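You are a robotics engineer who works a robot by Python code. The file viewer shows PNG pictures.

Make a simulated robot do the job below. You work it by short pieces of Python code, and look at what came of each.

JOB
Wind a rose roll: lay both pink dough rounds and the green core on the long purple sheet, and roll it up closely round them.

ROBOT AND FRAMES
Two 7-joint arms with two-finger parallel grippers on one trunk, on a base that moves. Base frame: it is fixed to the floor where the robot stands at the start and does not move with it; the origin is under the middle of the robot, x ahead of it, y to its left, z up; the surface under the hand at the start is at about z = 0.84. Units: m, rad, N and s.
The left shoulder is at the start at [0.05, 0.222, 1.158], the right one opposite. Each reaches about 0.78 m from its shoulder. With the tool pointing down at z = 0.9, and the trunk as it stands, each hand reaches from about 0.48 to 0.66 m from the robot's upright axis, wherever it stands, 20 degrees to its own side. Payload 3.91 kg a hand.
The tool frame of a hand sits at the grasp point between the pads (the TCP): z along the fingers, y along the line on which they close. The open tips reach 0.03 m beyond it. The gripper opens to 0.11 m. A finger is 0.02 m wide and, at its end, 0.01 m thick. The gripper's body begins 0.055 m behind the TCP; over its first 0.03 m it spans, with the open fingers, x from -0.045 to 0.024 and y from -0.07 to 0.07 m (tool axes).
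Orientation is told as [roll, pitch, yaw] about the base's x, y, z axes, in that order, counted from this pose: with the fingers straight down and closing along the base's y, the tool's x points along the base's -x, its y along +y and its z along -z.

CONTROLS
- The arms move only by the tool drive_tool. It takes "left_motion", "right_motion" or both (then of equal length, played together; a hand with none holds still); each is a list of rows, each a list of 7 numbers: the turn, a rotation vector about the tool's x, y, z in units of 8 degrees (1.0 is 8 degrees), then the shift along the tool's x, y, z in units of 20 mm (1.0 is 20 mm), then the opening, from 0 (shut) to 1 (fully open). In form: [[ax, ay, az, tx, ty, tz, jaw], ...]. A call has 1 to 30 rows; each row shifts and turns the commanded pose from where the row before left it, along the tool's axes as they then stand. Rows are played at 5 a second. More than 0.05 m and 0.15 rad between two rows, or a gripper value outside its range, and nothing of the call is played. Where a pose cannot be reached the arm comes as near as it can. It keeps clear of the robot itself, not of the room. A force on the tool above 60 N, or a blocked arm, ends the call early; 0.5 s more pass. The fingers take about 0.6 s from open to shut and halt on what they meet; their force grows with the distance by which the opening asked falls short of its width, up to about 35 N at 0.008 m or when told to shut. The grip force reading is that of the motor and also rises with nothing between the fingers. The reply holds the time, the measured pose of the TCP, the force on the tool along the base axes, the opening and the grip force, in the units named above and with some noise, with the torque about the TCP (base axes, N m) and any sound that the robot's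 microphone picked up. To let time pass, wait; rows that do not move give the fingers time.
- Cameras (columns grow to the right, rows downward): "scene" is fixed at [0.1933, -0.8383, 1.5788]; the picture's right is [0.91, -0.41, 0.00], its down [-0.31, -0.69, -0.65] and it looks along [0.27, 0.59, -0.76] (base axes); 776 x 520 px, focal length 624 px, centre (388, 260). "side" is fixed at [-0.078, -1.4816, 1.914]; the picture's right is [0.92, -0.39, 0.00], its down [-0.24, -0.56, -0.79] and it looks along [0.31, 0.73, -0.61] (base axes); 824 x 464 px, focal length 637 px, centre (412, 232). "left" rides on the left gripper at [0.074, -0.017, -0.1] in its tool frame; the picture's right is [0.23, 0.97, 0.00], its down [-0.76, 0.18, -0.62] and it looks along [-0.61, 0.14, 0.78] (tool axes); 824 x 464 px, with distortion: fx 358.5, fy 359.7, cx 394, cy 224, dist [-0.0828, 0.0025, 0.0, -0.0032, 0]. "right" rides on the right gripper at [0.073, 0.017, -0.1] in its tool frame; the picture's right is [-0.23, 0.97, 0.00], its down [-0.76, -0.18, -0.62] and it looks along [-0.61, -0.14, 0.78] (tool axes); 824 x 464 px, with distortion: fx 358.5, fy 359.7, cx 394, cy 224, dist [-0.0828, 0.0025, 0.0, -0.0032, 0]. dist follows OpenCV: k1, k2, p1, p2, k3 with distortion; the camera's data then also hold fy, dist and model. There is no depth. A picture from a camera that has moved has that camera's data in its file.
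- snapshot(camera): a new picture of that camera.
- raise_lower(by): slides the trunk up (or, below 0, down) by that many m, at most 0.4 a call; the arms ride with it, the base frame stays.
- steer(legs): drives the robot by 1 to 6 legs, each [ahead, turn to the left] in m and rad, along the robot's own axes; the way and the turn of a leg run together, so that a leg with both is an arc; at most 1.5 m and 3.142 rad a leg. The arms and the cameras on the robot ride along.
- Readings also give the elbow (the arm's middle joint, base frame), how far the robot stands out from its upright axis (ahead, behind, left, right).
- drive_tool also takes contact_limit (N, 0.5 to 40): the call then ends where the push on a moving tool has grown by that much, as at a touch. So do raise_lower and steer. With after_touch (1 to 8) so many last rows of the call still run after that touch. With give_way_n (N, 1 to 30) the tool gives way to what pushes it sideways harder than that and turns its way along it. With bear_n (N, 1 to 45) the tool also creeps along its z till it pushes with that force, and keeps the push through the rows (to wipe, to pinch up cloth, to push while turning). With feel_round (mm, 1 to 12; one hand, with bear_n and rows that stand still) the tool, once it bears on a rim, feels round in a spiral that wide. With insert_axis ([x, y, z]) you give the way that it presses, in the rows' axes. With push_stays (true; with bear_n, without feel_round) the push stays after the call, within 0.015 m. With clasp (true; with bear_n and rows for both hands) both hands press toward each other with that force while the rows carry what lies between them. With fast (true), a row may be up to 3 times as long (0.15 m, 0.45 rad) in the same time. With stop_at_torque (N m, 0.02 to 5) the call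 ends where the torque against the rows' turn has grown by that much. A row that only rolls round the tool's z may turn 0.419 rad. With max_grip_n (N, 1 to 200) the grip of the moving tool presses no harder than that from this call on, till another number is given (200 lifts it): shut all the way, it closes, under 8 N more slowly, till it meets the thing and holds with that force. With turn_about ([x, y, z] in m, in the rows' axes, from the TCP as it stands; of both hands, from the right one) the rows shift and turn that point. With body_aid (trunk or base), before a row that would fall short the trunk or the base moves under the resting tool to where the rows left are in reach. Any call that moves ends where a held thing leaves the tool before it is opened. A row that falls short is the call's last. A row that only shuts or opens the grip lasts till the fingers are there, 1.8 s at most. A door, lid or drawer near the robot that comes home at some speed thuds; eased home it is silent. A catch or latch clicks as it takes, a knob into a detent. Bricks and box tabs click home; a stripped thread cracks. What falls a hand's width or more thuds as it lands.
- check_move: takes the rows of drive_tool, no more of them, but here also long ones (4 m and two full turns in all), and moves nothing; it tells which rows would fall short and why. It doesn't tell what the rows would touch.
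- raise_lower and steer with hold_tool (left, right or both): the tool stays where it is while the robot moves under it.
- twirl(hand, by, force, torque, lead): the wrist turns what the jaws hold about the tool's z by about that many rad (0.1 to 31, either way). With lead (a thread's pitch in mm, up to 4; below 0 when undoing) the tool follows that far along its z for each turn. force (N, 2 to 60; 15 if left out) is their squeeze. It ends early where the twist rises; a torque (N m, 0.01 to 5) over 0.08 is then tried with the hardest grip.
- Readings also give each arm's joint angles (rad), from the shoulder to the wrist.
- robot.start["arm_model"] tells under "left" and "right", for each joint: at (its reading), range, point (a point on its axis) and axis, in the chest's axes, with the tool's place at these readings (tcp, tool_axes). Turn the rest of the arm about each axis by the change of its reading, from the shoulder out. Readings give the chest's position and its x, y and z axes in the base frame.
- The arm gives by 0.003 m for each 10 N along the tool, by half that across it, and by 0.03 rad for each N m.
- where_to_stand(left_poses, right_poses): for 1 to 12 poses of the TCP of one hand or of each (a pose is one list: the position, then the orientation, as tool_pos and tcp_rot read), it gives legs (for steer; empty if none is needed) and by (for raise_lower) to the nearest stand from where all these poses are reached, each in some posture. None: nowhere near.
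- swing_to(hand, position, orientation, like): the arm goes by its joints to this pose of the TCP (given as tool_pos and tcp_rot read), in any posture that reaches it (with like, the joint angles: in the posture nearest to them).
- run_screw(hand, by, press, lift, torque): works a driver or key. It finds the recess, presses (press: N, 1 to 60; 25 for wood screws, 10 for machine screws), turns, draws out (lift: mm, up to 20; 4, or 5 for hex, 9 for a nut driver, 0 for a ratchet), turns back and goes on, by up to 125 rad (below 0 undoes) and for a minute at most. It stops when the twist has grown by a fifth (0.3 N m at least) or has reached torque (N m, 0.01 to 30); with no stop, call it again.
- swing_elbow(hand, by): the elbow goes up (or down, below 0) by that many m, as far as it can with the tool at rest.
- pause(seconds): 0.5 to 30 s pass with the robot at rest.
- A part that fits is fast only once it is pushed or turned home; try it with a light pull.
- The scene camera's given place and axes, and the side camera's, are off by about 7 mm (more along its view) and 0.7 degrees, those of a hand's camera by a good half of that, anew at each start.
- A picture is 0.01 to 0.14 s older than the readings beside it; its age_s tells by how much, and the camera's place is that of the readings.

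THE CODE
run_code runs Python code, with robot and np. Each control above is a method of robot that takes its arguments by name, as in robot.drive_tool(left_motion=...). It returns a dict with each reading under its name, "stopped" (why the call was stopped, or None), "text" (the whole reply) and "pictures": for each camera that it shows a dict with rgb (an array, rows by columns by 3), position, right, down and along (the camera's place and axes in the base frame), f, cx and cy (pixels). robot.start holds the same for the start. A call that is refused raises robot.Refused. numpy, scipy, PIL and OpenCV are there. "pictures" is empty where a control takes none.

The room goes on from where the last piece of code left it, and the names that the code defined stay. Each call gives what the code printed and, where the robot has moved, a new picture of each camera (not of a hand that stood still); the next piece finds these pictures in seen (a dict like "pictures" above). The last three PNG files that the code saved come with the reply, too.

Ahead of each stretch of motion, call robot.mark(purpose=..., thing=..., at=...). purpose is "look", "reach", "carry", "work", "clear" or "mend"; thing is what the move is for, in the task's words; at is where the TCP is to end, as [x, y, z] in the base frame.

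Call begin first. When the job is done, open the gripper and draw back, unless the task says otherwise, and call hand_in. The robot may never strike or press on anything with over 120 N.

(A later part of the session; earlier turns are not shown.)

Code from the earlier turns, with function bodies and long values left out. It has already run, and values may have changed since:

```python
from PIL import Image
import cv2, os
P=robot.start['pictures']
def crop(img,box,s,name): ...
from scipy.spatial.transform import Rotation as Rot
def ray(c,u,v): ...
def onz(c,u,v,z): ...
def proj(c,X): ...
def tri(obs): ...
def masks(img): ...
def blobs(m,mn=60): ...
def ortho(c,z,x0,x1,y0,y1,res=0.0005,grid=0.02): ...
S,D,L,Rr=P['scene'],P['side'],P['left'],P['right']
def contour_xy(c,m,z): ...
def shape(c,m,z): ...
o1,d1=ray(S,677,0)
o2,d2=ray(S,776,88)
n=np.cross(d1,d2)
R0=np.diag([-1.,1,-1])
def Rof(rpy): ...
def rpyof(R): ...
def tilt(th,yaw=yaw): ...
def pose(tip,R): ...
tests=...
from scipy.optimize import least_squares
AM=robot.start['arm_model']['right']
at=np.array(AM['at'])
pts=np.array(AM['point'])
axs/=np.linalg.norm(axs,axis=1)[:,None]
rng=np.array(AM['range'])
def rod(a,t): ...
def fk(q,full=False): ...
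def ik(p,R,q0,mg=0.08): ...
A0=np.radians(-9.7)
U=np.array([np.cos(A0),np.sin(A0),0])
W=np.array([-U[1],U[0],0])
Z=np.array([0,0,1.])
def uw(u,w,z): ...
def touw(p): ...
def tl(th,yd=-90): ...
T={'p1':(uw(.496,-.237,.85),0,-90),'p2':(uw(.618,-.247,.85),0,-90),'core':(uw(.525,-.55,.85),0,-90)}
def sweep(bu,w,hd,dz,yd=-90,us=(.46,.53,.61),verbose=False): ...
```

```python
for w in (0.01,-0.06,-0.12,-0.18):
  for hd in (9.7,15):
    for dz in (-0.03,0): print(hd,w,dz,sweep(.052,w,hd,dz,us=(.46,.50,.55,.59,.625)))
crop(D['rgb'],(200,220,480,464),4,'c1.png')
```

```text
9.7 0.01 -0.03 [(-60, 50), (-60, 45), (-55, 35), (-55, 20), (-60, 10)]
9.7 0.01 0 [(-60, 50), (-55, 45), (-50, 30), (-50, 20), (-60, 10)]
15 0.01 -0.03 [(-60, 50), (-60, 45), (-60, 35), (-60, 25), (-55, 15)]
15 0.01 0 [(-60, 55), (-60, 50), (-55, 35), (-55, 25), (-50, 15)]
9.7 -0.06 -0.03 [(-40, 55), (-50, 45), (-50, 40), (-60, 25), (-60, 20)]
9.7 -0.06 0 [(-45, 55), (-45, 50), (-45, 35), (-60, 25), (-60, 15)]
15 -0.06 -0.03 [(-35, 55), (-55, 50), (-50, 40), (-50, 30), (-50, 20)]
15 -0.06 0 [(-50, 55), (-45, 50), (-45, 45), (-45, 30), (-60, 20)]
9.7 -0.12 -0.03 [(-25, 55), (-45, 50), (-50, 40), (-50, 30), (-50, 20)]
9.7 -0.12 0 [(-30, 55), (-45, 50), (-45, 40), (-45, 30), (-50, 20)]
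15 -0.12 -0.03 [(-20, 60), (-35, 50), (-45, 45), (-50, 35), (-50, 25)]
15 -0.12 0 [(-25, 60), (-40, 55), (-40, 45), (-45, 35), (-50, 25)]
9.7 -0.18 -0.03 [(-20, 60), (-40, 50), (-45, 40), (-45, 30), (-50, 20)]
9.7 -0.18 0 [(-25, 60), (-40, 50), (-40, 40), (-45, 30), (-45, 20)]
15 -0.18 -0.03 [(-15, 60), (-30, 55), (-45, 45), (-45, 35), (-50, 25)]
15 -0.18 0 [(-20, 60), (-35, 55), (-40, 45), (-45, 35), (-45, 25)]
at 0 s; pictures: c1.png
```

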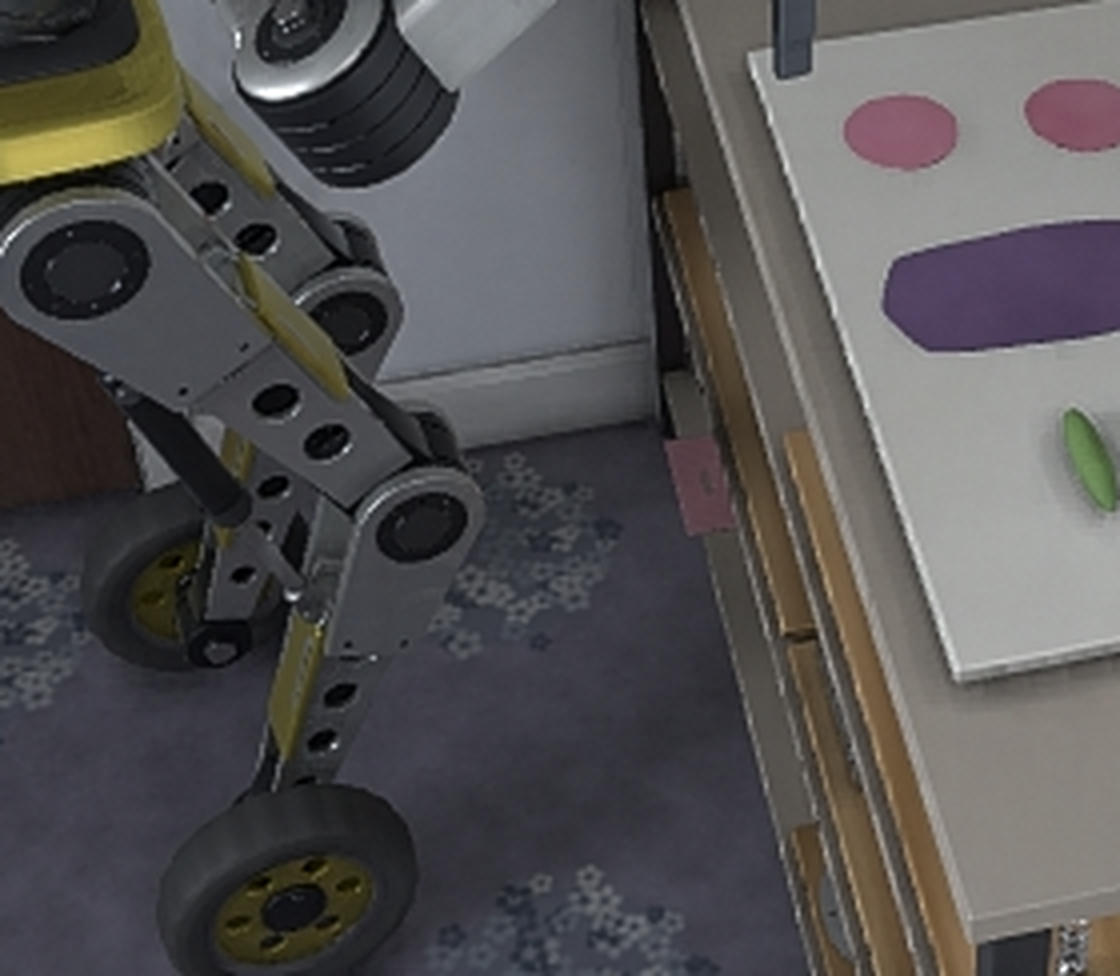

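```python
last=robot.start
def cur(r=None):
    r=r or last
    return np.array(r['right_tool_pos']),Rof(r['right_tcp_rot'])
def rows_from(poses,p0=None,R0_=None):
    if p0 is None: p0,R0_=cur()
    rows=[];p,R=p0,R0_
    for pn,Rn,j in poses:
        rv=Rot.from_matrix(R.T@Rn).as_rotvec();t=R.T@(pn-p)
        rows.append([*map(float,rv/np.radians(8)),*map(float,t/0.02),float(np.clip(j/0.11,0,1))]);p,R=pn,Rn
    return rows
def slerp(Ra,Rb,f): return Ra@Rot.from_rotvec(f*Rot.from_matrix(Ra.T@Rb).as_rotvec()).as_matrix()
def seg(a,b,n,ease=True):
    out=[]
    for i in range(1,n+1):
        f=i/n
        if ease: f=0.5*f+0.5*(0.5-0.5*np.cos(np.pi*f))
        out.append((a[0]+(b[0]-a[0])*f,slerp(a[1],b[1],f),a[2]+(b[2]-a[2])*f))
    return out
def tp(tip,R,j): return (np.array(tip)-0.03*R[:,2],R,j)
def show(r):
    p,R=cur(r);tip=p+0.03*R[:,2]
    print('t',r.get('clock'),'stop',r.get('stopped'),'tip uwz',touw(tip).round(4),'tilt',round(np.degrees(np.arctan2(-R[:,2]@U,-R[2,2])),1),'F uwz',touw(r['right_ft_force']).round(1),'w',r['right_width'],'g',r['right_gripper_force'],'q',r['right_joint angles'])
def go(poses,**kw):
    global last
    r=robot.drive_tool(right_motion=rows_from(poses),**kw);last=r;show(r);return r
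def here(j=None):
    p,R=cur();return (p,R,last['right_width'] if j is None else j)
p1=np.array([0.4495,-0.3175,0.85])
tg=tp(p1+[0,0,0.07],tl(0),0.036)
robot.mark(purpose='reach',thing='near pink dough round',at=list(map(float,tg[0])))
last=robot.steer(legs=[[0.055,0.09]]);print(last['text'])
ps=seg(here(0.11),tg,17)
print(robot.check_move(right_motion=rows_from(ps))['text'])
```

```text
clock: 1.4
left_tool_pos: [0.4558, -0.0373, 1.115]
left_tcp_rot: [-0.002, -0.001, 0.091]
left_ft_force: [-0.3, -0.2, 0.2]
left_wrist_torque: [-0.01, -0.03, -0.01]
left_width: 0.1101
left_gripper_force: 0.0
left_joint angles: [1.946, 0.002, -1.539, 1.367, -1.208, 1.674, -1.751]
left_elbow: [0.3621, 0.2341, 1.2669]
right_tool_pos: [0.4021, -0.3842, 1.0931]
right_tcp_rot: [-0.001, 0.001, 0.089]
right_ft_force: [-0.4, 0.4, 0.1]
right_wrist_torque: [0.03, -0.02, -0.02]
right_width: 0.1102
right_gripper_force: 0.1
right_joint angles: [0.78, 1.564, -0.333, 2.004, -1.377, 1.976, -2.663]
right_elbow: [0.1693, -0.5098, 1.1653]
trunk travel left (down, up): [-0.4, 0.082]
robot x, y, heading: [0.0543, 0.0021, 0.093]
stands out: [0.441, 0.293, 0.293, 0.579]
chest position: [0.0552, 0.003, 1.1573]
chest axes: [[0.996, 0.0898, 0.0003], [-0.0898, 0.996, 0.0], [-0.0003, 0.0, 1.0]]
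every row is in reach
at 1 s; pictures: scene, right, left, side
```

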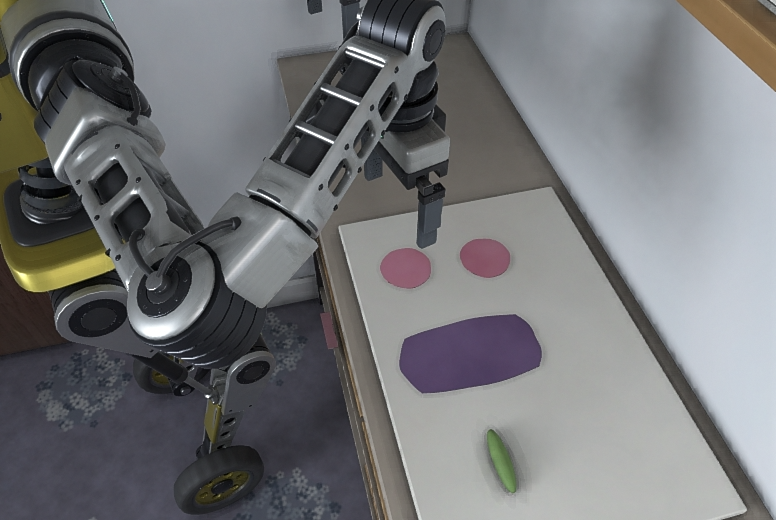

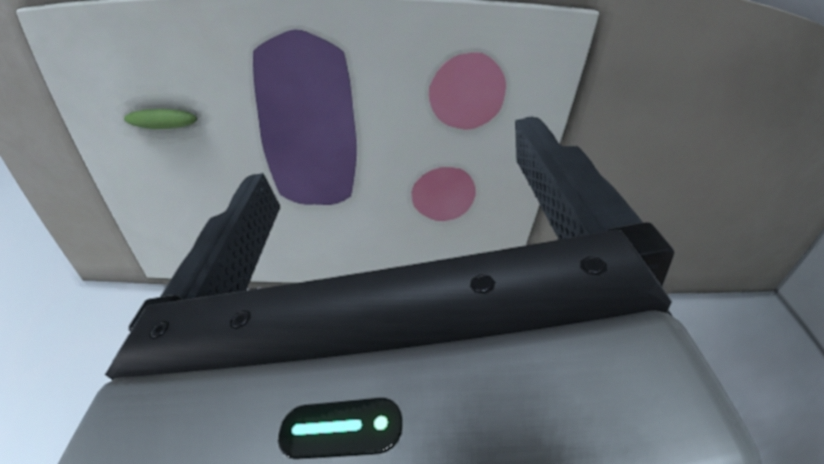

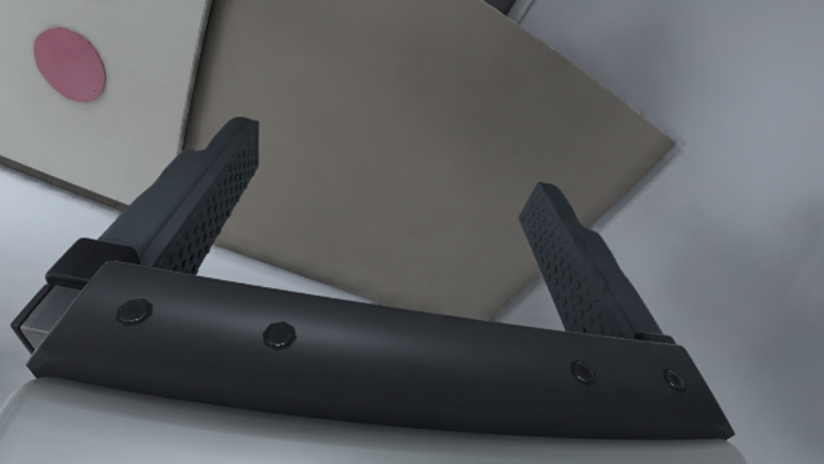

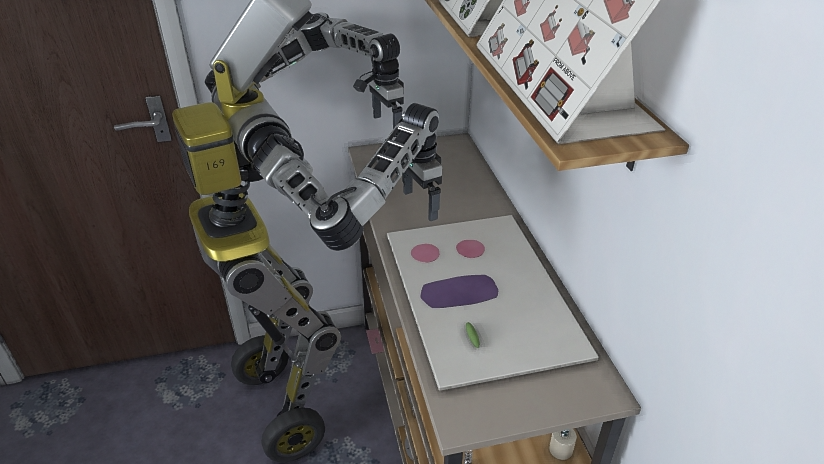

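```python
views=[dict(seen)]
def meas(c,zs=0.852):
    for n,m in masks(c['rgb']).items():
        for b,s,ce in blobs(m,150):
            z=zs+0.008 if n=='green' else zs
            X=onz(c,*ce,z)
            if 0.33<X[0]<0.7 and -0.7<X[1]<-0.25:
                sh=shape(c,b,z);print(n,touw([*sh['c'],z]).round(4),sh)
meas(seen['right'])
r=go(ps)
meas(r['pictures']['right'])
```

```text
pink [ 0.498 -0.239  0.852] {'c': array([ 0.45, -0.32]), 'ang': np.float64(22.0), 'l': array([-0.036,  0.036]), 'w': array([-0.036,  0.036])}
pink [ 0.615 -0.25   0.852] {'c': array([ 0.564, -0.35 ]), 'ang': np.float64(-66.5), 'l': array([-0.035,  0.036]), 'w': array([-0.035,  0.036])}
purple [ 0.541 -0.397  0.852] {'c': array([ 0.467, -0.482]), 'ang': np.float64(-9.7), 'l': array([-0.094,  0.09 ]), 'w': array([-0.049,  0.049])}
green [ 0.526 -0.542  0.86 ] {'c': array([ 0.427, -0.623]), 'ang': np.float64(81.0), 'l': array([-0.036,  0.037]), 'w': array([-0.009,  0.009])}
t 5.2 stop None tip uwz [ 0.499 -0.236  0.92 ] tilt 0.2 F uwz [0.6 0.5 0.9] w 0.0359 g 0.1 q [0.623, 1.251, -0.543, 2.03, -1.758, 1.778, -0.7]
Traceback (most recent call last):
  File "code9", line 12, in <module>
    meas(r['pictures']['right'])
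         ~~~~~~~~~~~~~^^^^^^^^^
KeyError: 'right'
at 5 s; pictures: scene, right, side
```

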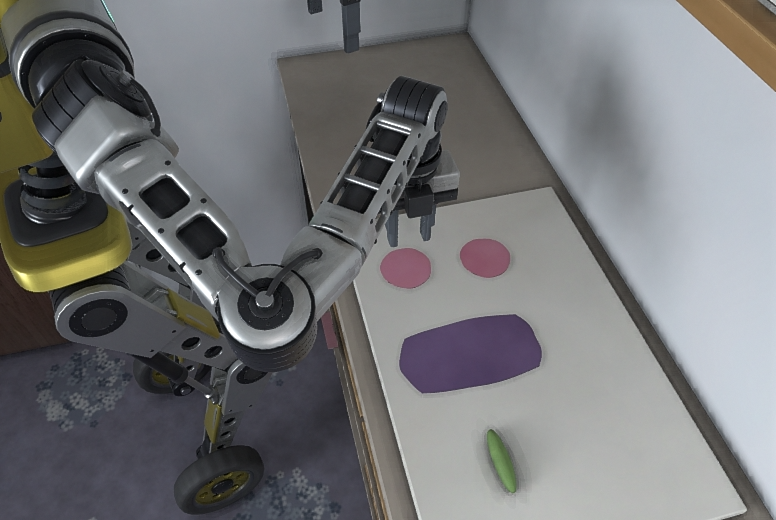

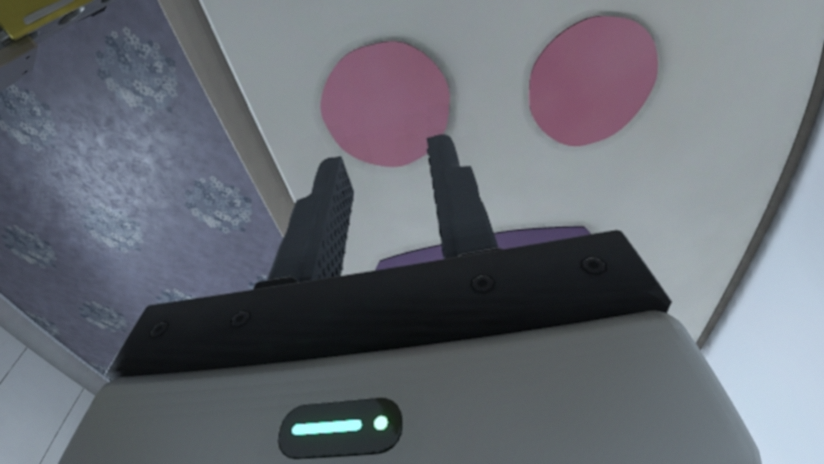

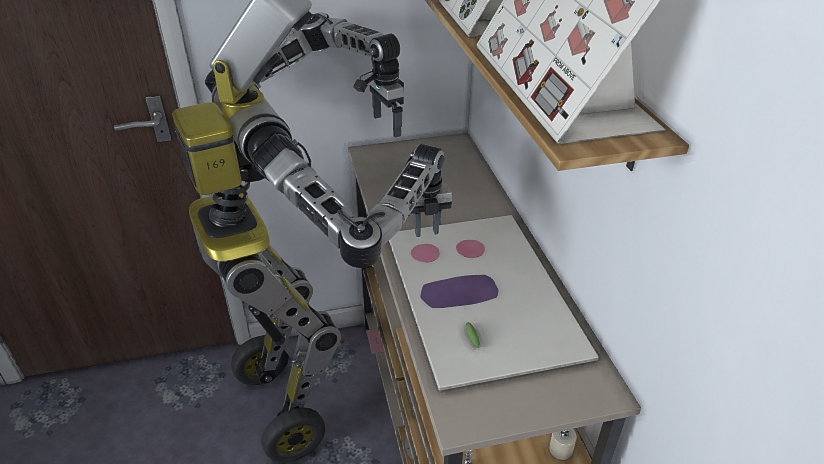

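```python
np.set_printoptions(precision=4,suppress=True,linewidth=170)
views.append(dict(seen))
for z in (0.848,0.852,0.856):
    print(z);meas(seen['right'],z)
crop(seen['right']['rgb'],(290,0,690,260),3.5,'c1.png')
print(last['text'])
```

```text
0.848
pink [ 0.6124 -0.2468  0.848 ] {'c': array([ 0.5621, -0.3465]), 'ang': np.float64(-32.1), 'l': array([-0.0378,  0.0365]), 'w': array([-0.0374,  0.0362])}
pink [ 0.4935 -0.2363  0.848 ] {'c': array([ 0.4466, -0.3161]), 'ang': np.float64(32.7), 'l': array([-0.0363,  0.0368]), 'w': array([-0.0357,  0.0357])}
purple [ 0.5814 -0.3555  0.848 ] {'c': array([ 0.5132, -0.4484]), 'ang': np.float64(-14.3), 'l': array([-0.0314,  0.04  ]), 'w': array([-0.0089,  0.0081])}
purple [ 0.4857 -0.3567  0.848 ] {'c': array([ 0.4187, -0.4334]), 'ang': np.float64(-5.4), 'l': array([-0.0304,  0.0239]), 'w': array([-0.0078,  0.0071])}
0.852
pink [ 0.6105 -0.2451  0.852 ] {'c': array([ 0.5605, -0.3445]), 'ang': np.float64(-32.1), 'l': array([-0.037 ,  0.0358]), 'w': array([-0.0366,  0.0355])}
pink [ 0.4939 -0.2348  0.852 ] {'c': array([ 0.4473, -0.3147]), 'ang': np.float64(32.7), 'l': array([-0.0356,  0.0361]), 'w': array([-0.035,  0.035])}
purple [ 0.58   -0.3517  0.852 ] {'c': array([ 0.5125, -0.4444]), 'ang': np.float64(-14.3), 'l': array([-0.0308,  0.0392]), 'w': array([-0.0088,  0.008 ])}
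purple [ 0.4863 -0.3528  0.852 ] {'c': array([ 0.4199, -0.4297]), 'ang': np.float64(-5.4), 'l': array([-0.0298,  0.0234]), 'w': array([-0.0077,  0.0069])}
0.856
pink [ 0.6086 -0.2435  0.856 ] {'c': array([ 0.5589, -0.3426]), 'ang': np.float64(-32.1), 'l': array([-0.0363,  0.0351]), 'w': array([-0.0359,  0.0348])}
pink [ 0.4943 -0.2335  0.856 ] {'c': array([ 0.4479, -0.3134]), 'ang': np.float64(32.7), 'l': array([-0.0349,  0.0353]), 'w': array([-0.0343,  0.0343])}
purple [ 0.5788 -0.3479  0.856 ] {'c': array([ 0.5119, -0.4404]), 'ang': np.float64(-14.3), 'l': array([-0.0302,  0.0384]), 'w': array([-0.0086,  0.0078])}
purple [ 0.487  -0.3489  0.856 ] {'c': array([ 0.4212, -0.426 ]), 'ang': np.float64(-5.4), 'l': array([-0.0292,  0.023 ]), 'w': array([-0.0075,  0.0068])}
clock: 5.2
left_tool_pos: [0.4557, -0.0359, 1.1142]
left_tcp_rot: [-0.002, -0.001, 0.091]
left_ft_force: [-0.3, 0.1, 0.2]
left_wrist_torque: [-0.01, -0.01, 0.0]
left_width: 0.1101
left_gripper_force: 0.1
left_joint angles: [1.946, 0.002, -1.539, 1.367, -1.208, 1.674, -1.751]
left_elbow: [0.3617, 0.2371, 1.2679]
right_tool_pos: [0.4518, -0.3167, 0.9499]
right_tcp_rot: [-0.004, -0.001, -1.738]
right_ft_force: [0.7, 0.4, 0.9]
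right_wrist_torque: [-0.02, 0.01, 0.0]
right_width: 0.0359
right_gripper_force: 0.1
right_joint angles: [0.623, 1.251, -0.543, 2.03, -1.758, 1.778, -0.7]
right_elbow: [0.2267, -0.4864, 1.0825]
right joints allow a turn about the tool's z of: [3.665, -2.269]
trunk travel left (down, up): [-0.4, 0.082]
robot x, y, heading: [0.0546, 0.0021, 0.093]
stands out: [0.441, 0.293, 0.293, 0.572]
chest position: [0.0553, 0.0021, 1.1586]
chest axes: [[0.996, 0.0899, 0.0], [-0.0899, 0.996, 0.0], [0.0, 0.0, 1.0]]
at 5 s; pictures: c1.png
```

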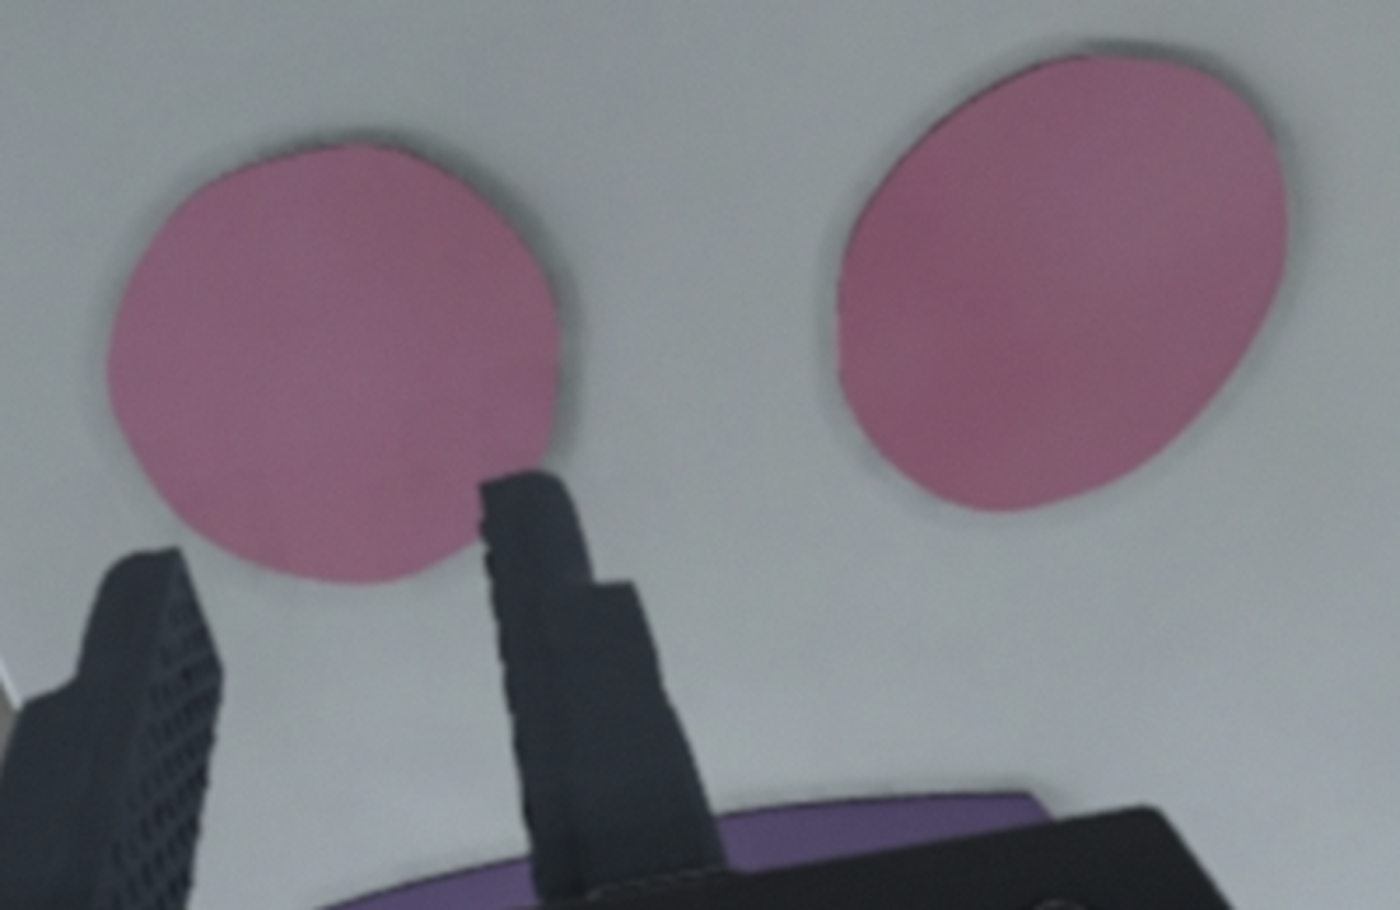

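```python
tg=tp(uw(0.496,-0.237,0.864),tl(0),0.036)
robot.mark(purpose='reach',thing='near pink dough round',at=list(map(float,uw(0.496,-0.237,0.882))))
go(seg(here(0.036),tg,4))
r=go(seg(here(0.036),tp(uw(0.496,-0.237,0.842),tl(0),0.036),11,False),contact_limit=3)
print(r['text'])
```

```text
t 6.5 stop None tip uwz [ 0.495  -0.2372  0.8634] tilt -0.2 F uwz [-0.1  0.3 -0.7] w 0.0359 g 0.0 q [0.497, 1.253, -0.6, 2.014, -1.862, 1.618, -0.705]
t 8.2 stop stopped in row 6 (right hand): the force on the tool changed by as much as was asked; the commanded pose now lies on the row's line, as far along as the tool got tip uwz [ 0.4963 -0.2375  0.8563] tilt -0.4 F uwz [ 1.2 -0.6  0.9] w 0.0359 g 0.1 q [0.487, 1.248, -0.607, 2.005, -1.873, 1.597, -0.71]
clock: 8.2
left_tool_pos: [0.4555, -0.0359, 1.1141]
left_tcp_rot: [-0.002, -0.001, 0.091]
left_ft_force: [0.6, -0.7, -0.1]
left_wrist_torque: [-0.01, 0.02, 0.02]
left_width: 0.1101
left_gripper_force: 0.0
left_joint angles: [1.946, 0.002, -1.539, 1.367, -1.208, 1.674, -1.751]
left_elbow: [0.3617, 0.2371, 1.2679]
right_tool_pos: [0.449, -0.3178, 0.8863]
right_tcp_rot: [0.007, 0.002, -1.743]
right_ft_force: [1.1, -0.8, 0.9]
right_wrist_torque: [0.05, 0.02, -0.01]
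right_width: 0.0359
right_gripper_force: 0.1
right_joint angles: [0.487, 1.248, -0.607, 2.005, -1.873, 1.597, -0.71]
right_elbow: [0.214, -0.4877, 1.0754]
right joints allow a turn about the tool's z of: [3.84, -2.269]
trunk travel left (down, up): [-0.4, 0.082]
robot x, y, heading: [0.0546, 0.0021, 0.093]
stands out: [0.441, 0.293, 0.293, 0.571]
chest position: [0.0551, 0.0021, 1.1586]
chest axes: [[0.9959, 0.0899, 0.0001], [-0.0899, 0.9959, 0.0], [-0.0001, 0.0, 1.0]]
stopped in row 6 (right hand): the force on the tool changed by as much as was asked; the commanded pose now lies on the row's line, as far along as the tool got
at 8 s; pictures: scene, right, side
```

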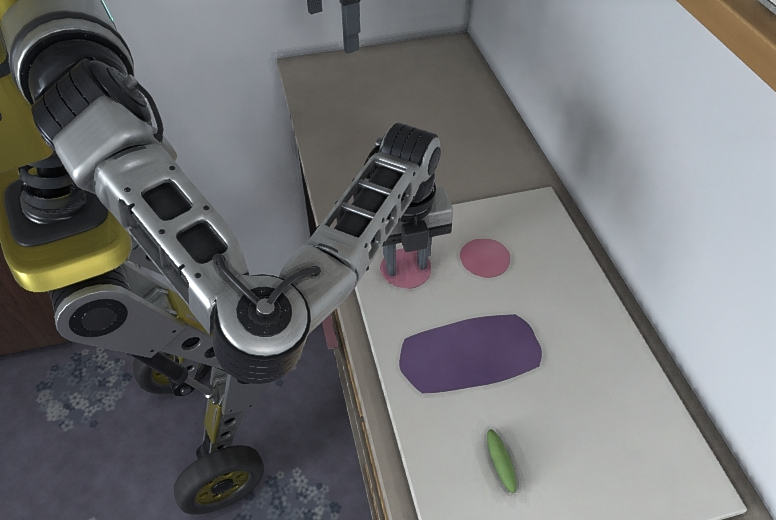

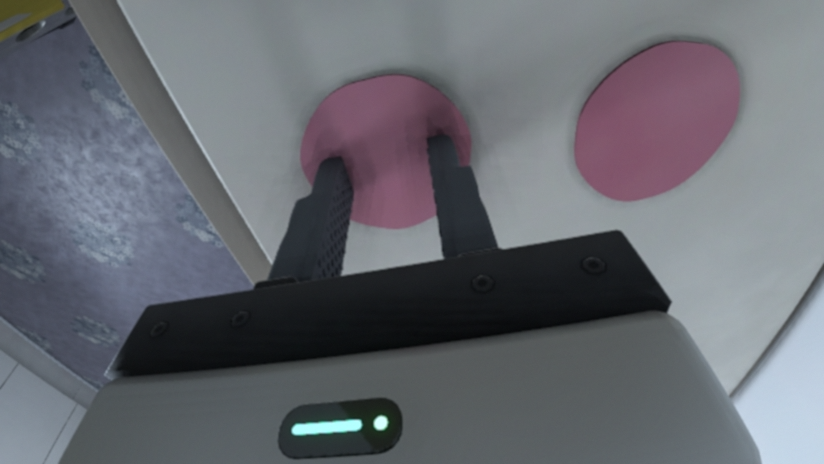

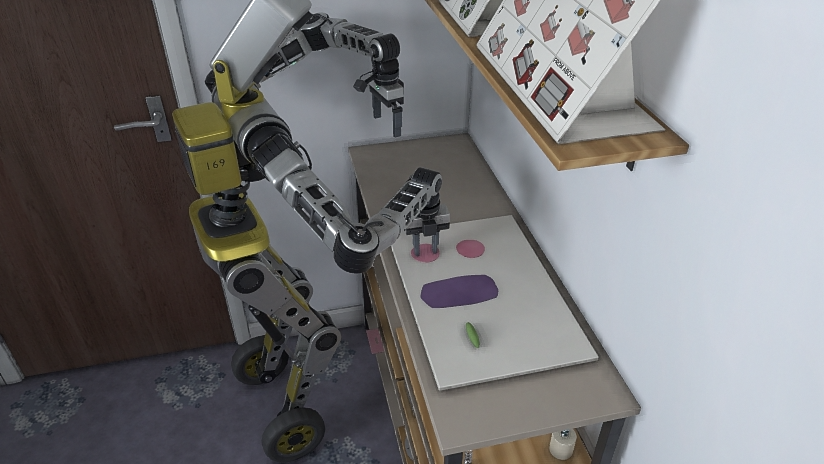

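```python
views.append(dict(seen))
robot.mark(purpose='work',thing='near pink dough round',at=list(map(float,uw(0.496,-0.237,0.885))))
def still(js): return [[0,0,0,0,0,0,float(j/0.11)] for j in js]
last=robot.drive_tool(right_motion=still([0.036,0.036]+list(np.linspace(0.036,0,9)[1:])+[0]),bear_n=6,max_grip_n=15);show(last);print(last['text'].splitlines()[-1])
```

```text
t 11.6 stop None tip uwz [ 0.4959 -0.2383  0.8555] tilt -0.5 F uwz [-0.9  0.   6.2] w 0.0035 g 15.4 q [0.483, 1.25, -0.607, 2.007, -1.874, 1.593, -0.709]
chest axes: [[0.996, 0.0899, 0.0005], [-0.0899, 0.996, -0.0004], [-0.0005, 0.0003, 1.0]]
at 12 s; pictures: scene, right, side
```

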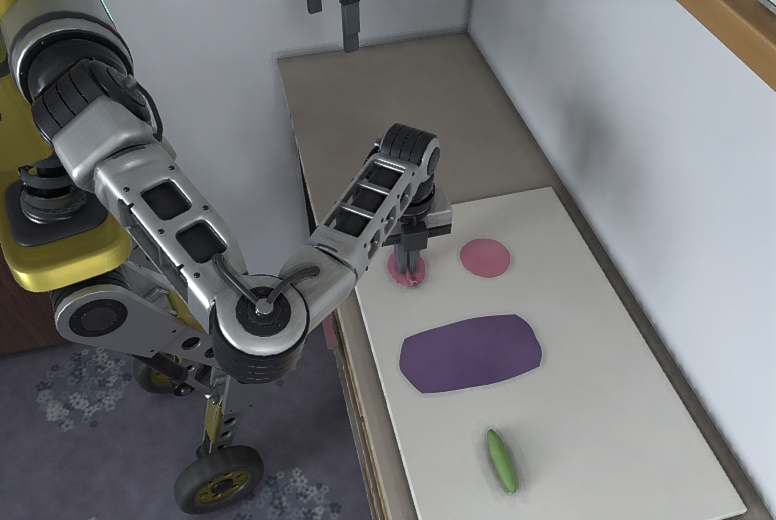

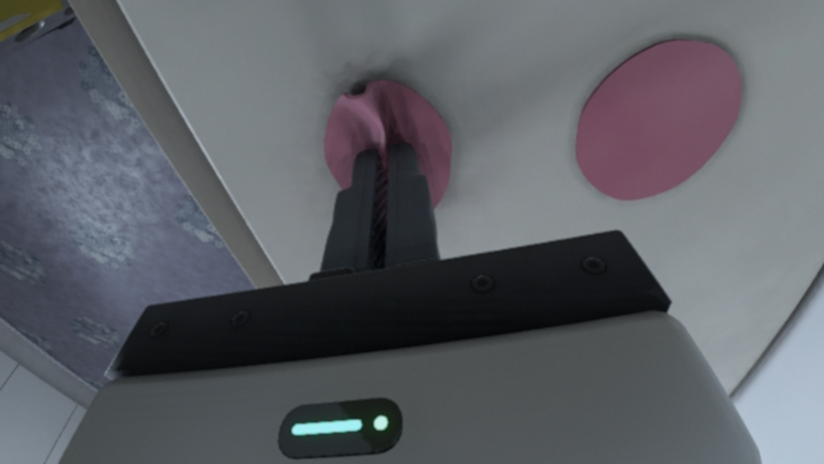

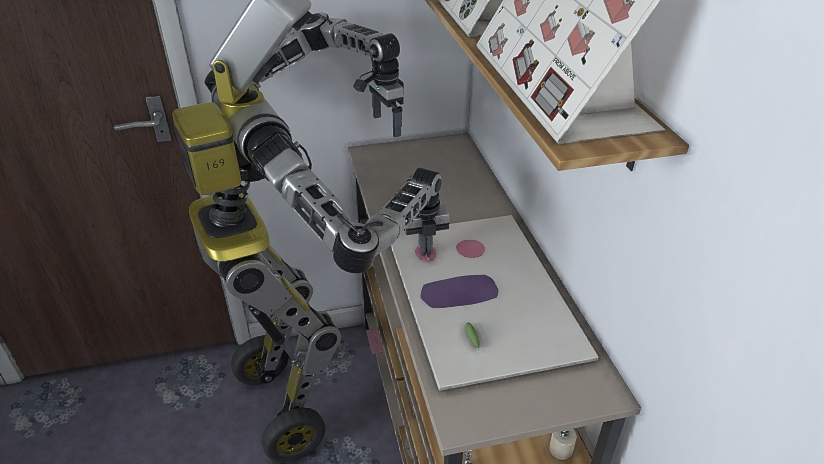

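```python
from scipy.interpolate import PchipInterpolator
def path(keys,n):
    # keys: (time share, u, w, z of the tips, tilt in degrees, opening)
    K=np.array(keys,float);f=PchipInterpolator(K[:,0],K[:,1:]);out=[]
    for t in np.linspace(K[0,0],K[-1,0],n+1)[1:]:
        u,w,z,th,j=f(t);out.append(tp(uw(u,w,z),tl(th),j))
    return out
def now(j):
    p,R=cur();t=touw(p+0.03*R[:,2]);return (0,*t,np.degrees(np.arctan2(-R[:,2]@U,-R[2,2])),j)
robot.mark(purpose='carry',thing='near pink dough round',at=list(map(float,uw(0.512,-0.396,0.89))))
go(path([now(0),(0.3,0.497,-0.245,0.90,0,0),(0.6,0.505,-0.325,0.912,0,0),(0.9,0.511,-0.390,0.902,0,0),(1,0.512,-0.396,0.897,0,0)],13))
```

```text
t 14.7 stop None tip uwz [ 0.513  -0.3959  0.8936] tilt 0.0 F uwz [-0.1  0.5 -0.1] w 0.0035 g 14.9 q [0.382, 1.67, -0.613, 1.724, -1.508, 1.33, -1.218]
at 15 s; pictures: scene, right, side
```

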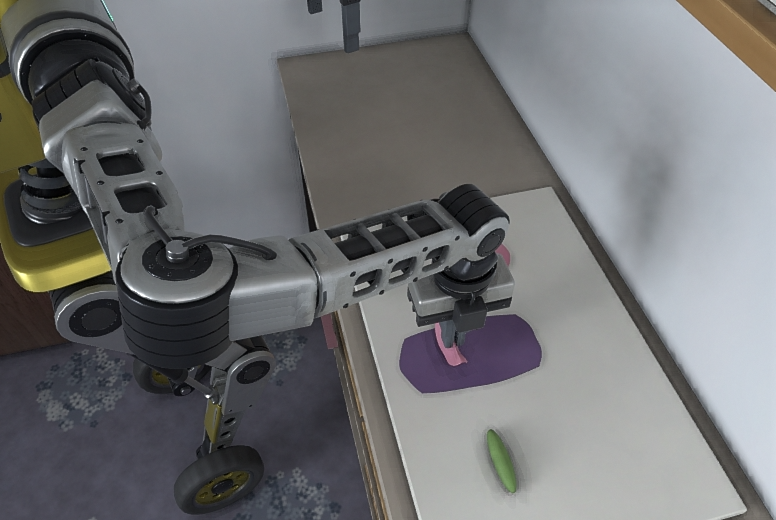

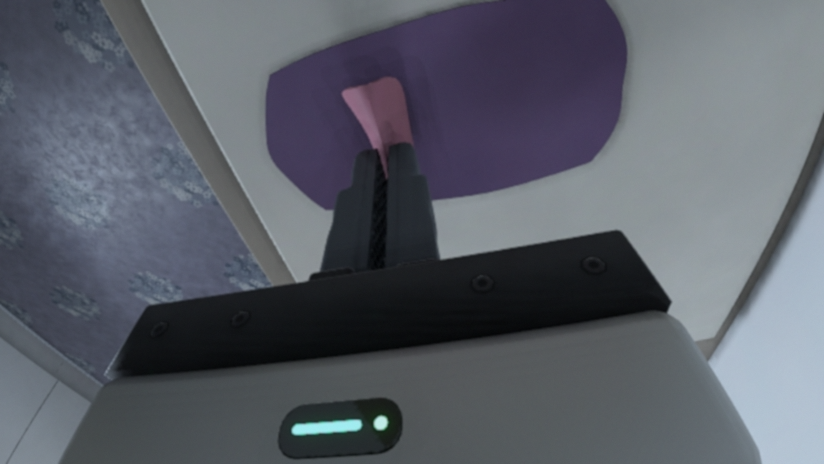

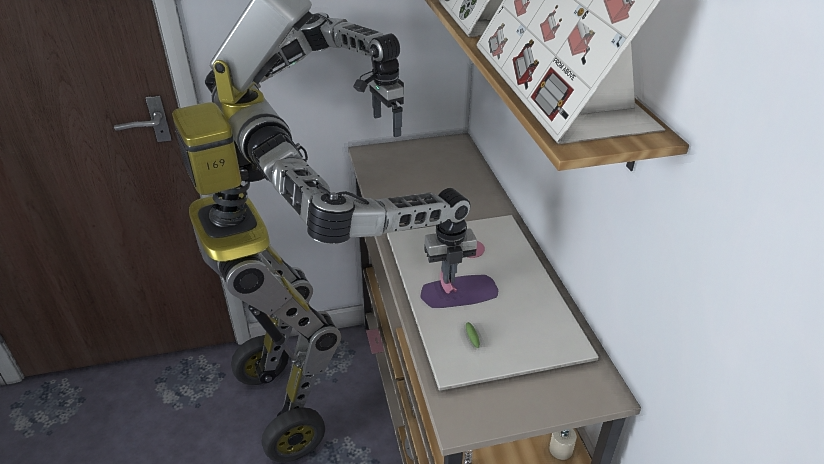

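```python
views.append(dict(seen))
def zoom(tip=None,half=(60,45,150),name='z.png',pics=None):
    pics=pics or seen
    if tip is None: p,R=cur();tip=p+0.03*R[:,2]
    ims=[]
    for k,h in zip(('scene','side','right'),half):
        c=pics[k];u,v=proj(c,tip)
        if k=='scene': u-=8;v+=12
        box=(int(u-h),int(v-h),int(u+h),int(v+h))
        im=Image.fromarray(c['rgb']).crop(box).resize((660,660),Image.LANCZOS)
        ims.append((255*(np.array(im)/255.)**0.75).astype(np.uint8))
    Image.fromarray(np.hstack(ims)).save(name)
zoom(half=(50,35,110))
meas(seen['right'],0.855)
```

```text
pink [ 0.509  -0.3845  0.855 ] {'c': array([ 0.4369, -0.4648]), 'ang': np.float64(87.0), 'l': array([-0.0296,  0.0171]), 'w': array([-0.0133,  0.0138])}
purple [ 0.5451 -0.3904  0.855 ] {'c': array([ 0.4715, -0.4767]), 'ang': np.float64(-14.1), 'l': array([-0.0974,  0.0814]), 'w': array([-0.0499,  0.0452])}
at 15 s; pictures: z.png
```

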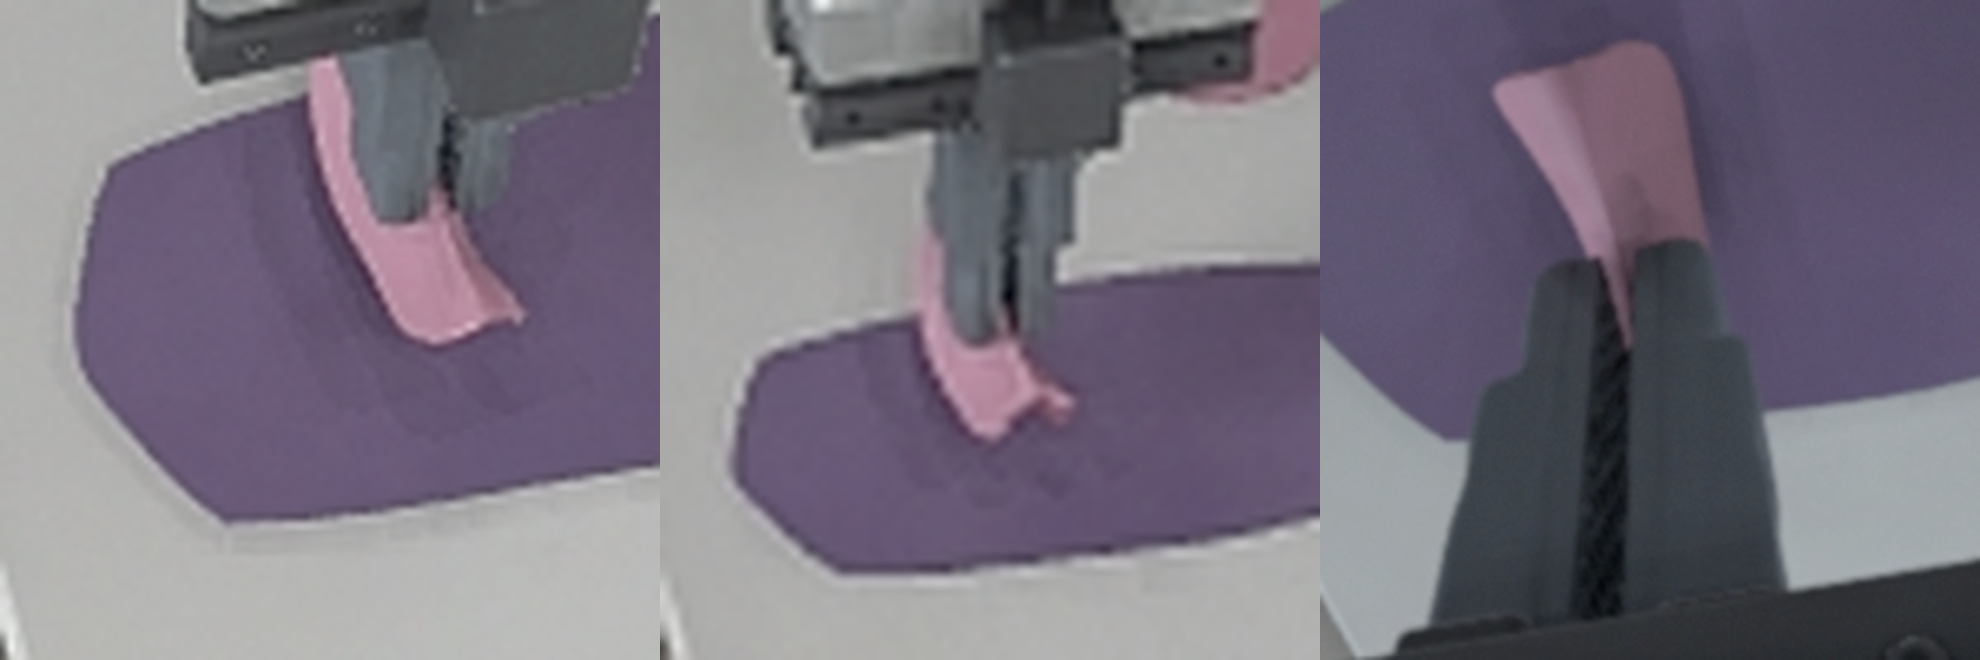

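```python
def corr(c,x):
    c=dict(c);Rc=np.array([c['right'],c['down'],c['along']]).T
    Rn=Rc@Rot.from_rotvec(x[:3]).as_matrix()
    c['position']=np.array(c['position'])+Rc@x[3:6];c['right'],c['down'],c['along']=Rn.T;return c
def cenpix(c,uv,kind='pink'):
    for b,s,ce in blobs(masks(c['rgb'])[kind],100):
        if b[int(uv[1]),int(uv[0])]:
            z=0.862 if kind=='green' else 0.855
            return proj(c,[*shape(c,b,z)['c'],z])
V0,V1,V2,V3=[v['right'] for v in views[:4]]
obs=[('S',S,'p1',cenpix(S,(405,267))),('S',S,'p2',cenpix(S,(485,257))),('S',S,'g',cenpix(S,(501,460),'green')),('S',S,'s',cenpix(S,(469,353),'purple')),
('D',D,'p1',cenpix(D,(425,252))),('D',D,'p2',cenpix(D,(470,248))),('D',D,'g',cenpix(D,(472,334),'green')),('D',D,'s',cenpix(D,(459,291),'purple')),
('H',V0,'p1',cenpix(V0,(467,90))),('H',V0,'p2',cenpix(V0,(443,193))),('H',V0,'g',cenpix(V0,(160,118),'green')),('H',V0,'s',cenpix(V0,(305,118),'purple')),
('H',V1,'p1',cenpix(V1,(385,100))),('H',V1,'p2',cenpix(V1,(593,80))),('H',V2,'p2',cenpix(V2,(657,120))),
('S',S,'a',(404.5,339)),('S',S,'b',(515,314.5)),('S',S,'c',(539,366)),('S',S,'d',(422,392.7)),
('H',V0,'a',(344,52)),('H',V0,'d',(253,50)),('H',V0,'c',(283,199)),('H',V0,'b',(351,196)),
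('H',V3,'a',(270,74)),('H',V3,'d',(327,209)),('H',V3,'c',(592,161)),('H',V1,'b',(585,226.5)),
('S',S,'B1',(339,226)),('S',S,'B2',(551,187)),('S',S,'B3',(746,511)),('D',D,'B1',(387.5,233.5)),('D',D,'B2',(511.5,216)),('D',D,'B3',(597,356)),('D',D,'B4',(439,386.5)),('H',V0,'B1',(598,11)),('H',V0,'B4',(18,9))]
names=sorted({o[2] for o in obs});X0={}
for n in names:
    o=[o for o in obs if o[2]==n][-1];X0[n]=onz(o[1],*o[3],0.862 if n=='g' else 0.855)
Rc_t=np.array([[-0.2278,0.9737,0],[-0.7615,-0.1783,-0.6231],[-0.6068,-0.1419,0.7821]])
p_,R_=np.array(robot.start['right_tool_pos']),Rof(robot.start['right_tcp_rot'])
CT=dict(Rr);CT['position']=np.array([0.073,0.017,-0.1]);CT['right'],CT['down'],CT['along']=Rc_t
fo=[((0.01,-0.018,0.03),(341,156.8)),((0.01,0.018,0.03),(427.3,138.3)),((0.01,-0.055,0.03),(263,174)),((0.01,0.055,0.03),(515.5,120.5)),((-0.01,-0.018,0.03),(353.5,191)),((-0.01,-0.055,0.03),(280,206))]
print([ (proj(CT,a)-b).round(1) for a,b in fo])
def resid(x):
    cc={'H':x[:6],'S':x[6:12],'D':x[12:18]};Xs=x[18:].reshape(-1,3);r=[]
    for k,c,n,uv in obs: r+=list((proj(corr(c,cc[k]),Xs[names.index(n)])-uv)/1.0)
    for a,b in fo: r+=list((proj(corr(CT,cc['H']),a)-b)/2.0)
    r+=list(x[:3]/0.007)+list(x[3:6]/0.004)+list(x[6:9]/0.012)+list(x[9:12]/0.008)+list(x[12:15]/0.012)+list(x[15:18]/0.008)
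    for n,X in zip(names,Xs): r.append((X[2]-(0.862 if n=='g' else 0.853 if n[0]=='B' else 0.855))/0.0015)
    return np.array(r)
sol=least_squares(resid,np.r_[np.zeros(18),np.array([X0[n] for n in names]).ravel()],loss='soft_l1')
CC={'right':sol.x[:6],'scene':sol.x[6:12],'side':sol.x[12:18]};print(CC,np.abs(sol.fun).max(),sol.fun.std())
for n,X in zip(names,sol.x[18:].reshape(-1,3)):print(n,touw(X))
print([ (proj(corr(CT,CC['right']),a)-b).round(1) for a,b in fo])
def cam(k,pics=None): return corr((pics or seen)[k],CC[k])
```

```text
[array([4.3, 0.9]), array([5.7, 0.8]), array([-0.9,  2.1]), array([12.1, -0.6]), array([5.9, 6.5]), array([1.5, 7.1])]
{'right': array([-0.005 ,  0.0017, -0.0032,  0.0026,  0.0018, -0.0085]), 'scene': array([-0.0168, -0.0068, -0.0055, -0.0003,  0.0031,  0.0123]), 'side': array([-0.001 , -0.    ,  0.0035,  0.0008,  0.0015, -0.003 ])} 4.963678093997487 0.7339327406425499
B1 [ 0.417  -0.1282  0.8529]
B2 [ 0.7734 -0.1284  0.8529]
B3 [ 0.7739 -0.6631  0.8533]
B4 [ 0.4187 -0.66    0.8523]
a [ 0.4639 -0.3536  0.8545]
b [ 0.6222 -0.3531  0.855 ]
c [ 0.622  -0.4359  0.855 ]
d [ 0.464  -0.4366  0.8542]
g [ 0.5277 -0.5445  0.8617]
p1 [ 0.4967 -0.2348  0.8547]
p2 [ 0.6157 -0.2454  0.8553]
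s [ 0.5419 -0.3952  0.8554]
[array([ 0.5, -1.6]), array([-3.1, -0.5]), array([-0.3, -1.6]), array([-2. , -0.6]), array([1.5, 2.1]), array([1. , 1.7])]
at 15 s; pictures: none, as the robot has not moved
```

```python
go(path([now(0),(1,0.513,-0.3965,0.862,0,0)],7))
def snap():
    return {k:robot.snapshot(camera=k)['pictures'][k] for k in ('scene','side','right')}
def zoom(tip=None,half=(50,35,110),name='z.png',pics=None):
    pics=pics or snap()
    if tip is None: p,R=cur();tip=p+0.03*R[:,2]
    ims=[]
    for k,h in zip(('scene','side','right'),half):
        c=cam(k,pics);u,v=proj(c,tip)
        box=(int(u-h),int(v-h),int(u+h),int(v+h))
        im=Image.fromarray(c['rgb']).crop(box).resize((660,660),Image.LANCZOS)
        ims.append((255*(np.array(im)/255.)**0.75).astype(np.uint8))
    Image.fromarray(np.hstack(ims)).save(name);return pics
_=zoom()
```

```text
t 16.4 stop None tip uwz [ 0.5122 -0.3954  0.8641] tilt 0.1 F uwz [-0.2 -0.3  1.3] w 0.0035 g 15.5 q [0.347, 1.632, -0.648, 1.702, -1.548, 1.267, -1.21]
at 16 s; pictures: scene, right, side, z.png
```

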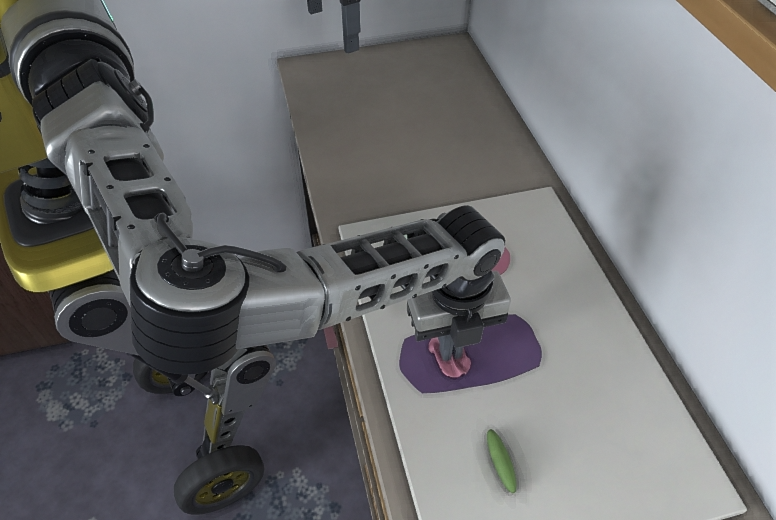

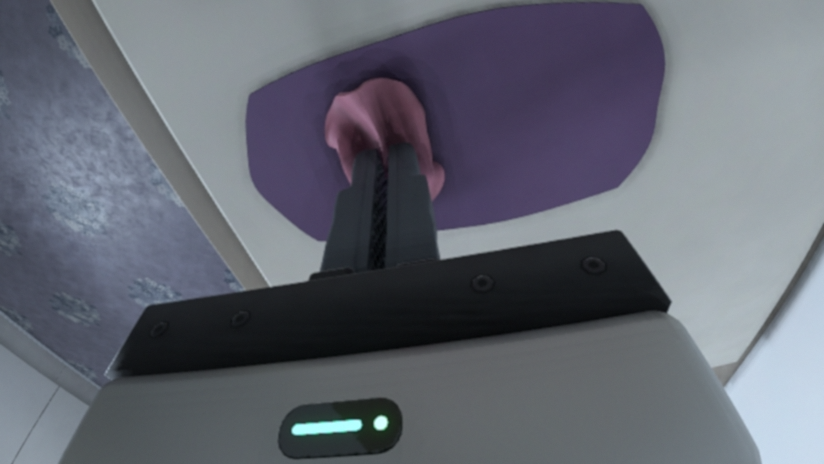

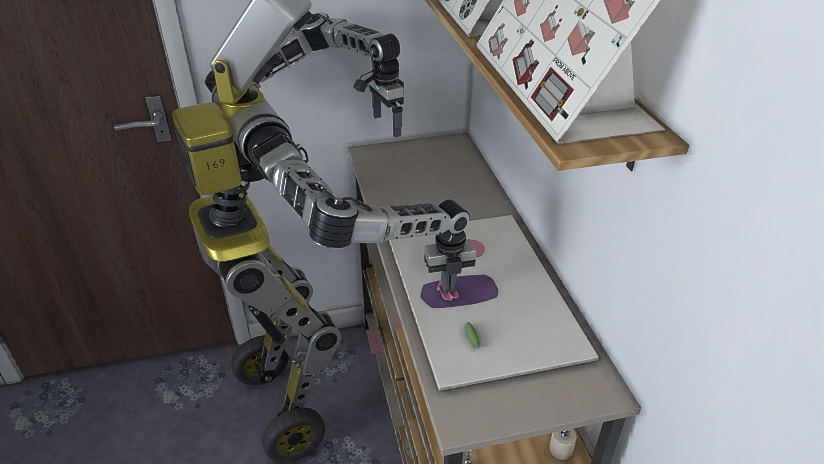

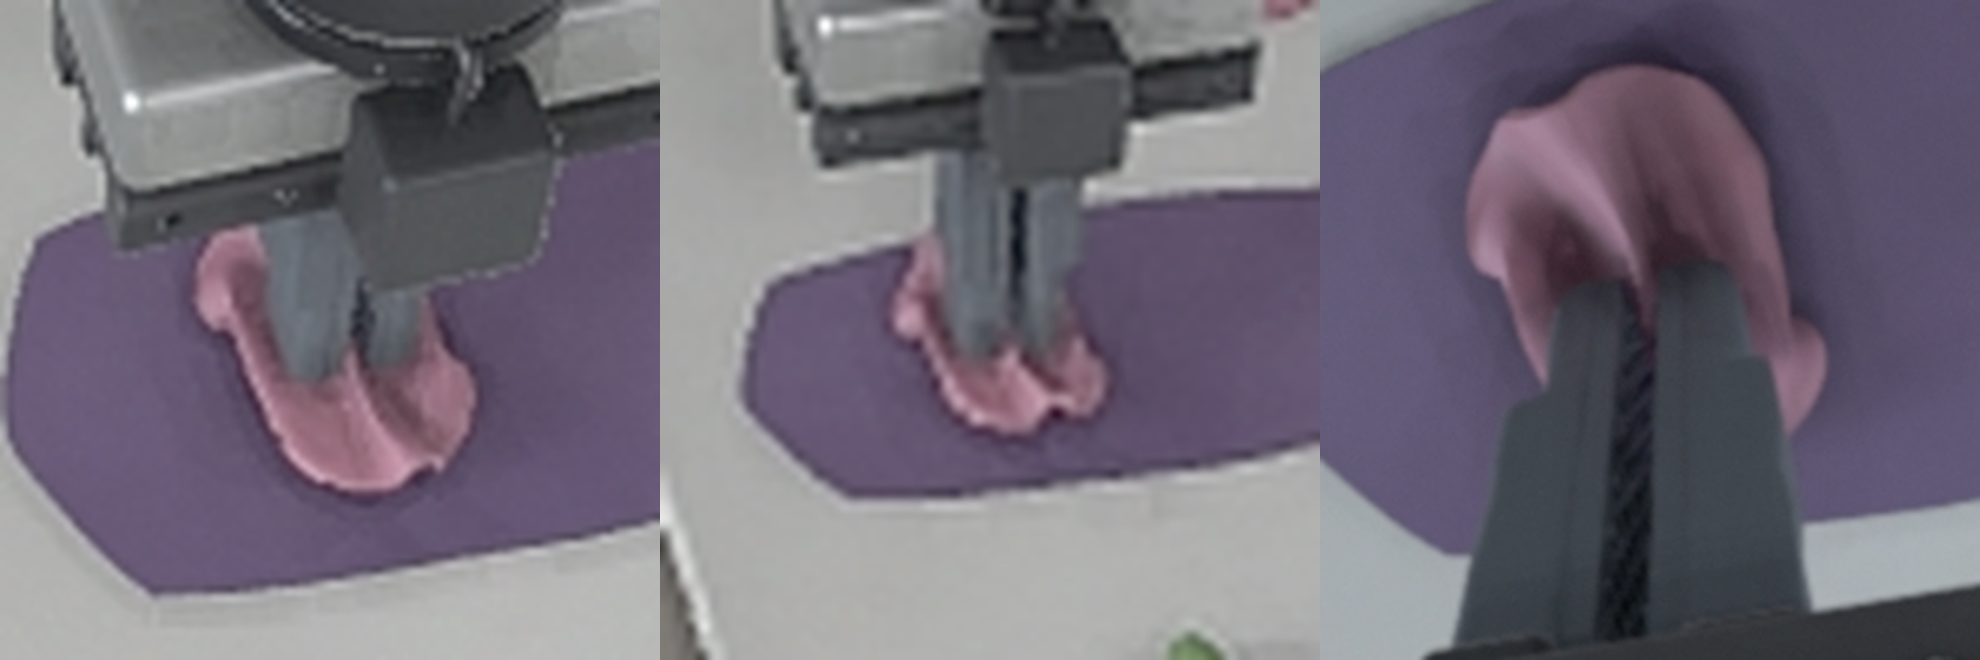

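```python
robot.mark(purpose='clear',thing='near pink dough round',at=list(map(float,uw(0.512,-0.396,0.915))))
n0=now(0.0035)
go(path([n0,(0.55,n0[1],n0[2],n0[3]+0.001,0,0.026),(1,n0[1],n0[2],0.888,0,0.03)],8))
_=zoom(tip=uw(.513,-.396,.86))
```

```text
t 18.8 stop None tip uwz [ 0.5133 -0.396   0.8873] tilt 0.2 F uwz [ 0.5 -0.2  0.4] w 0.0295 g 0.1 q [0.374, 1.656, -0.614, 1.721, -1.529, 1.326, -1.213]
at 19 s; pictures: scene, right, side, z.png
```

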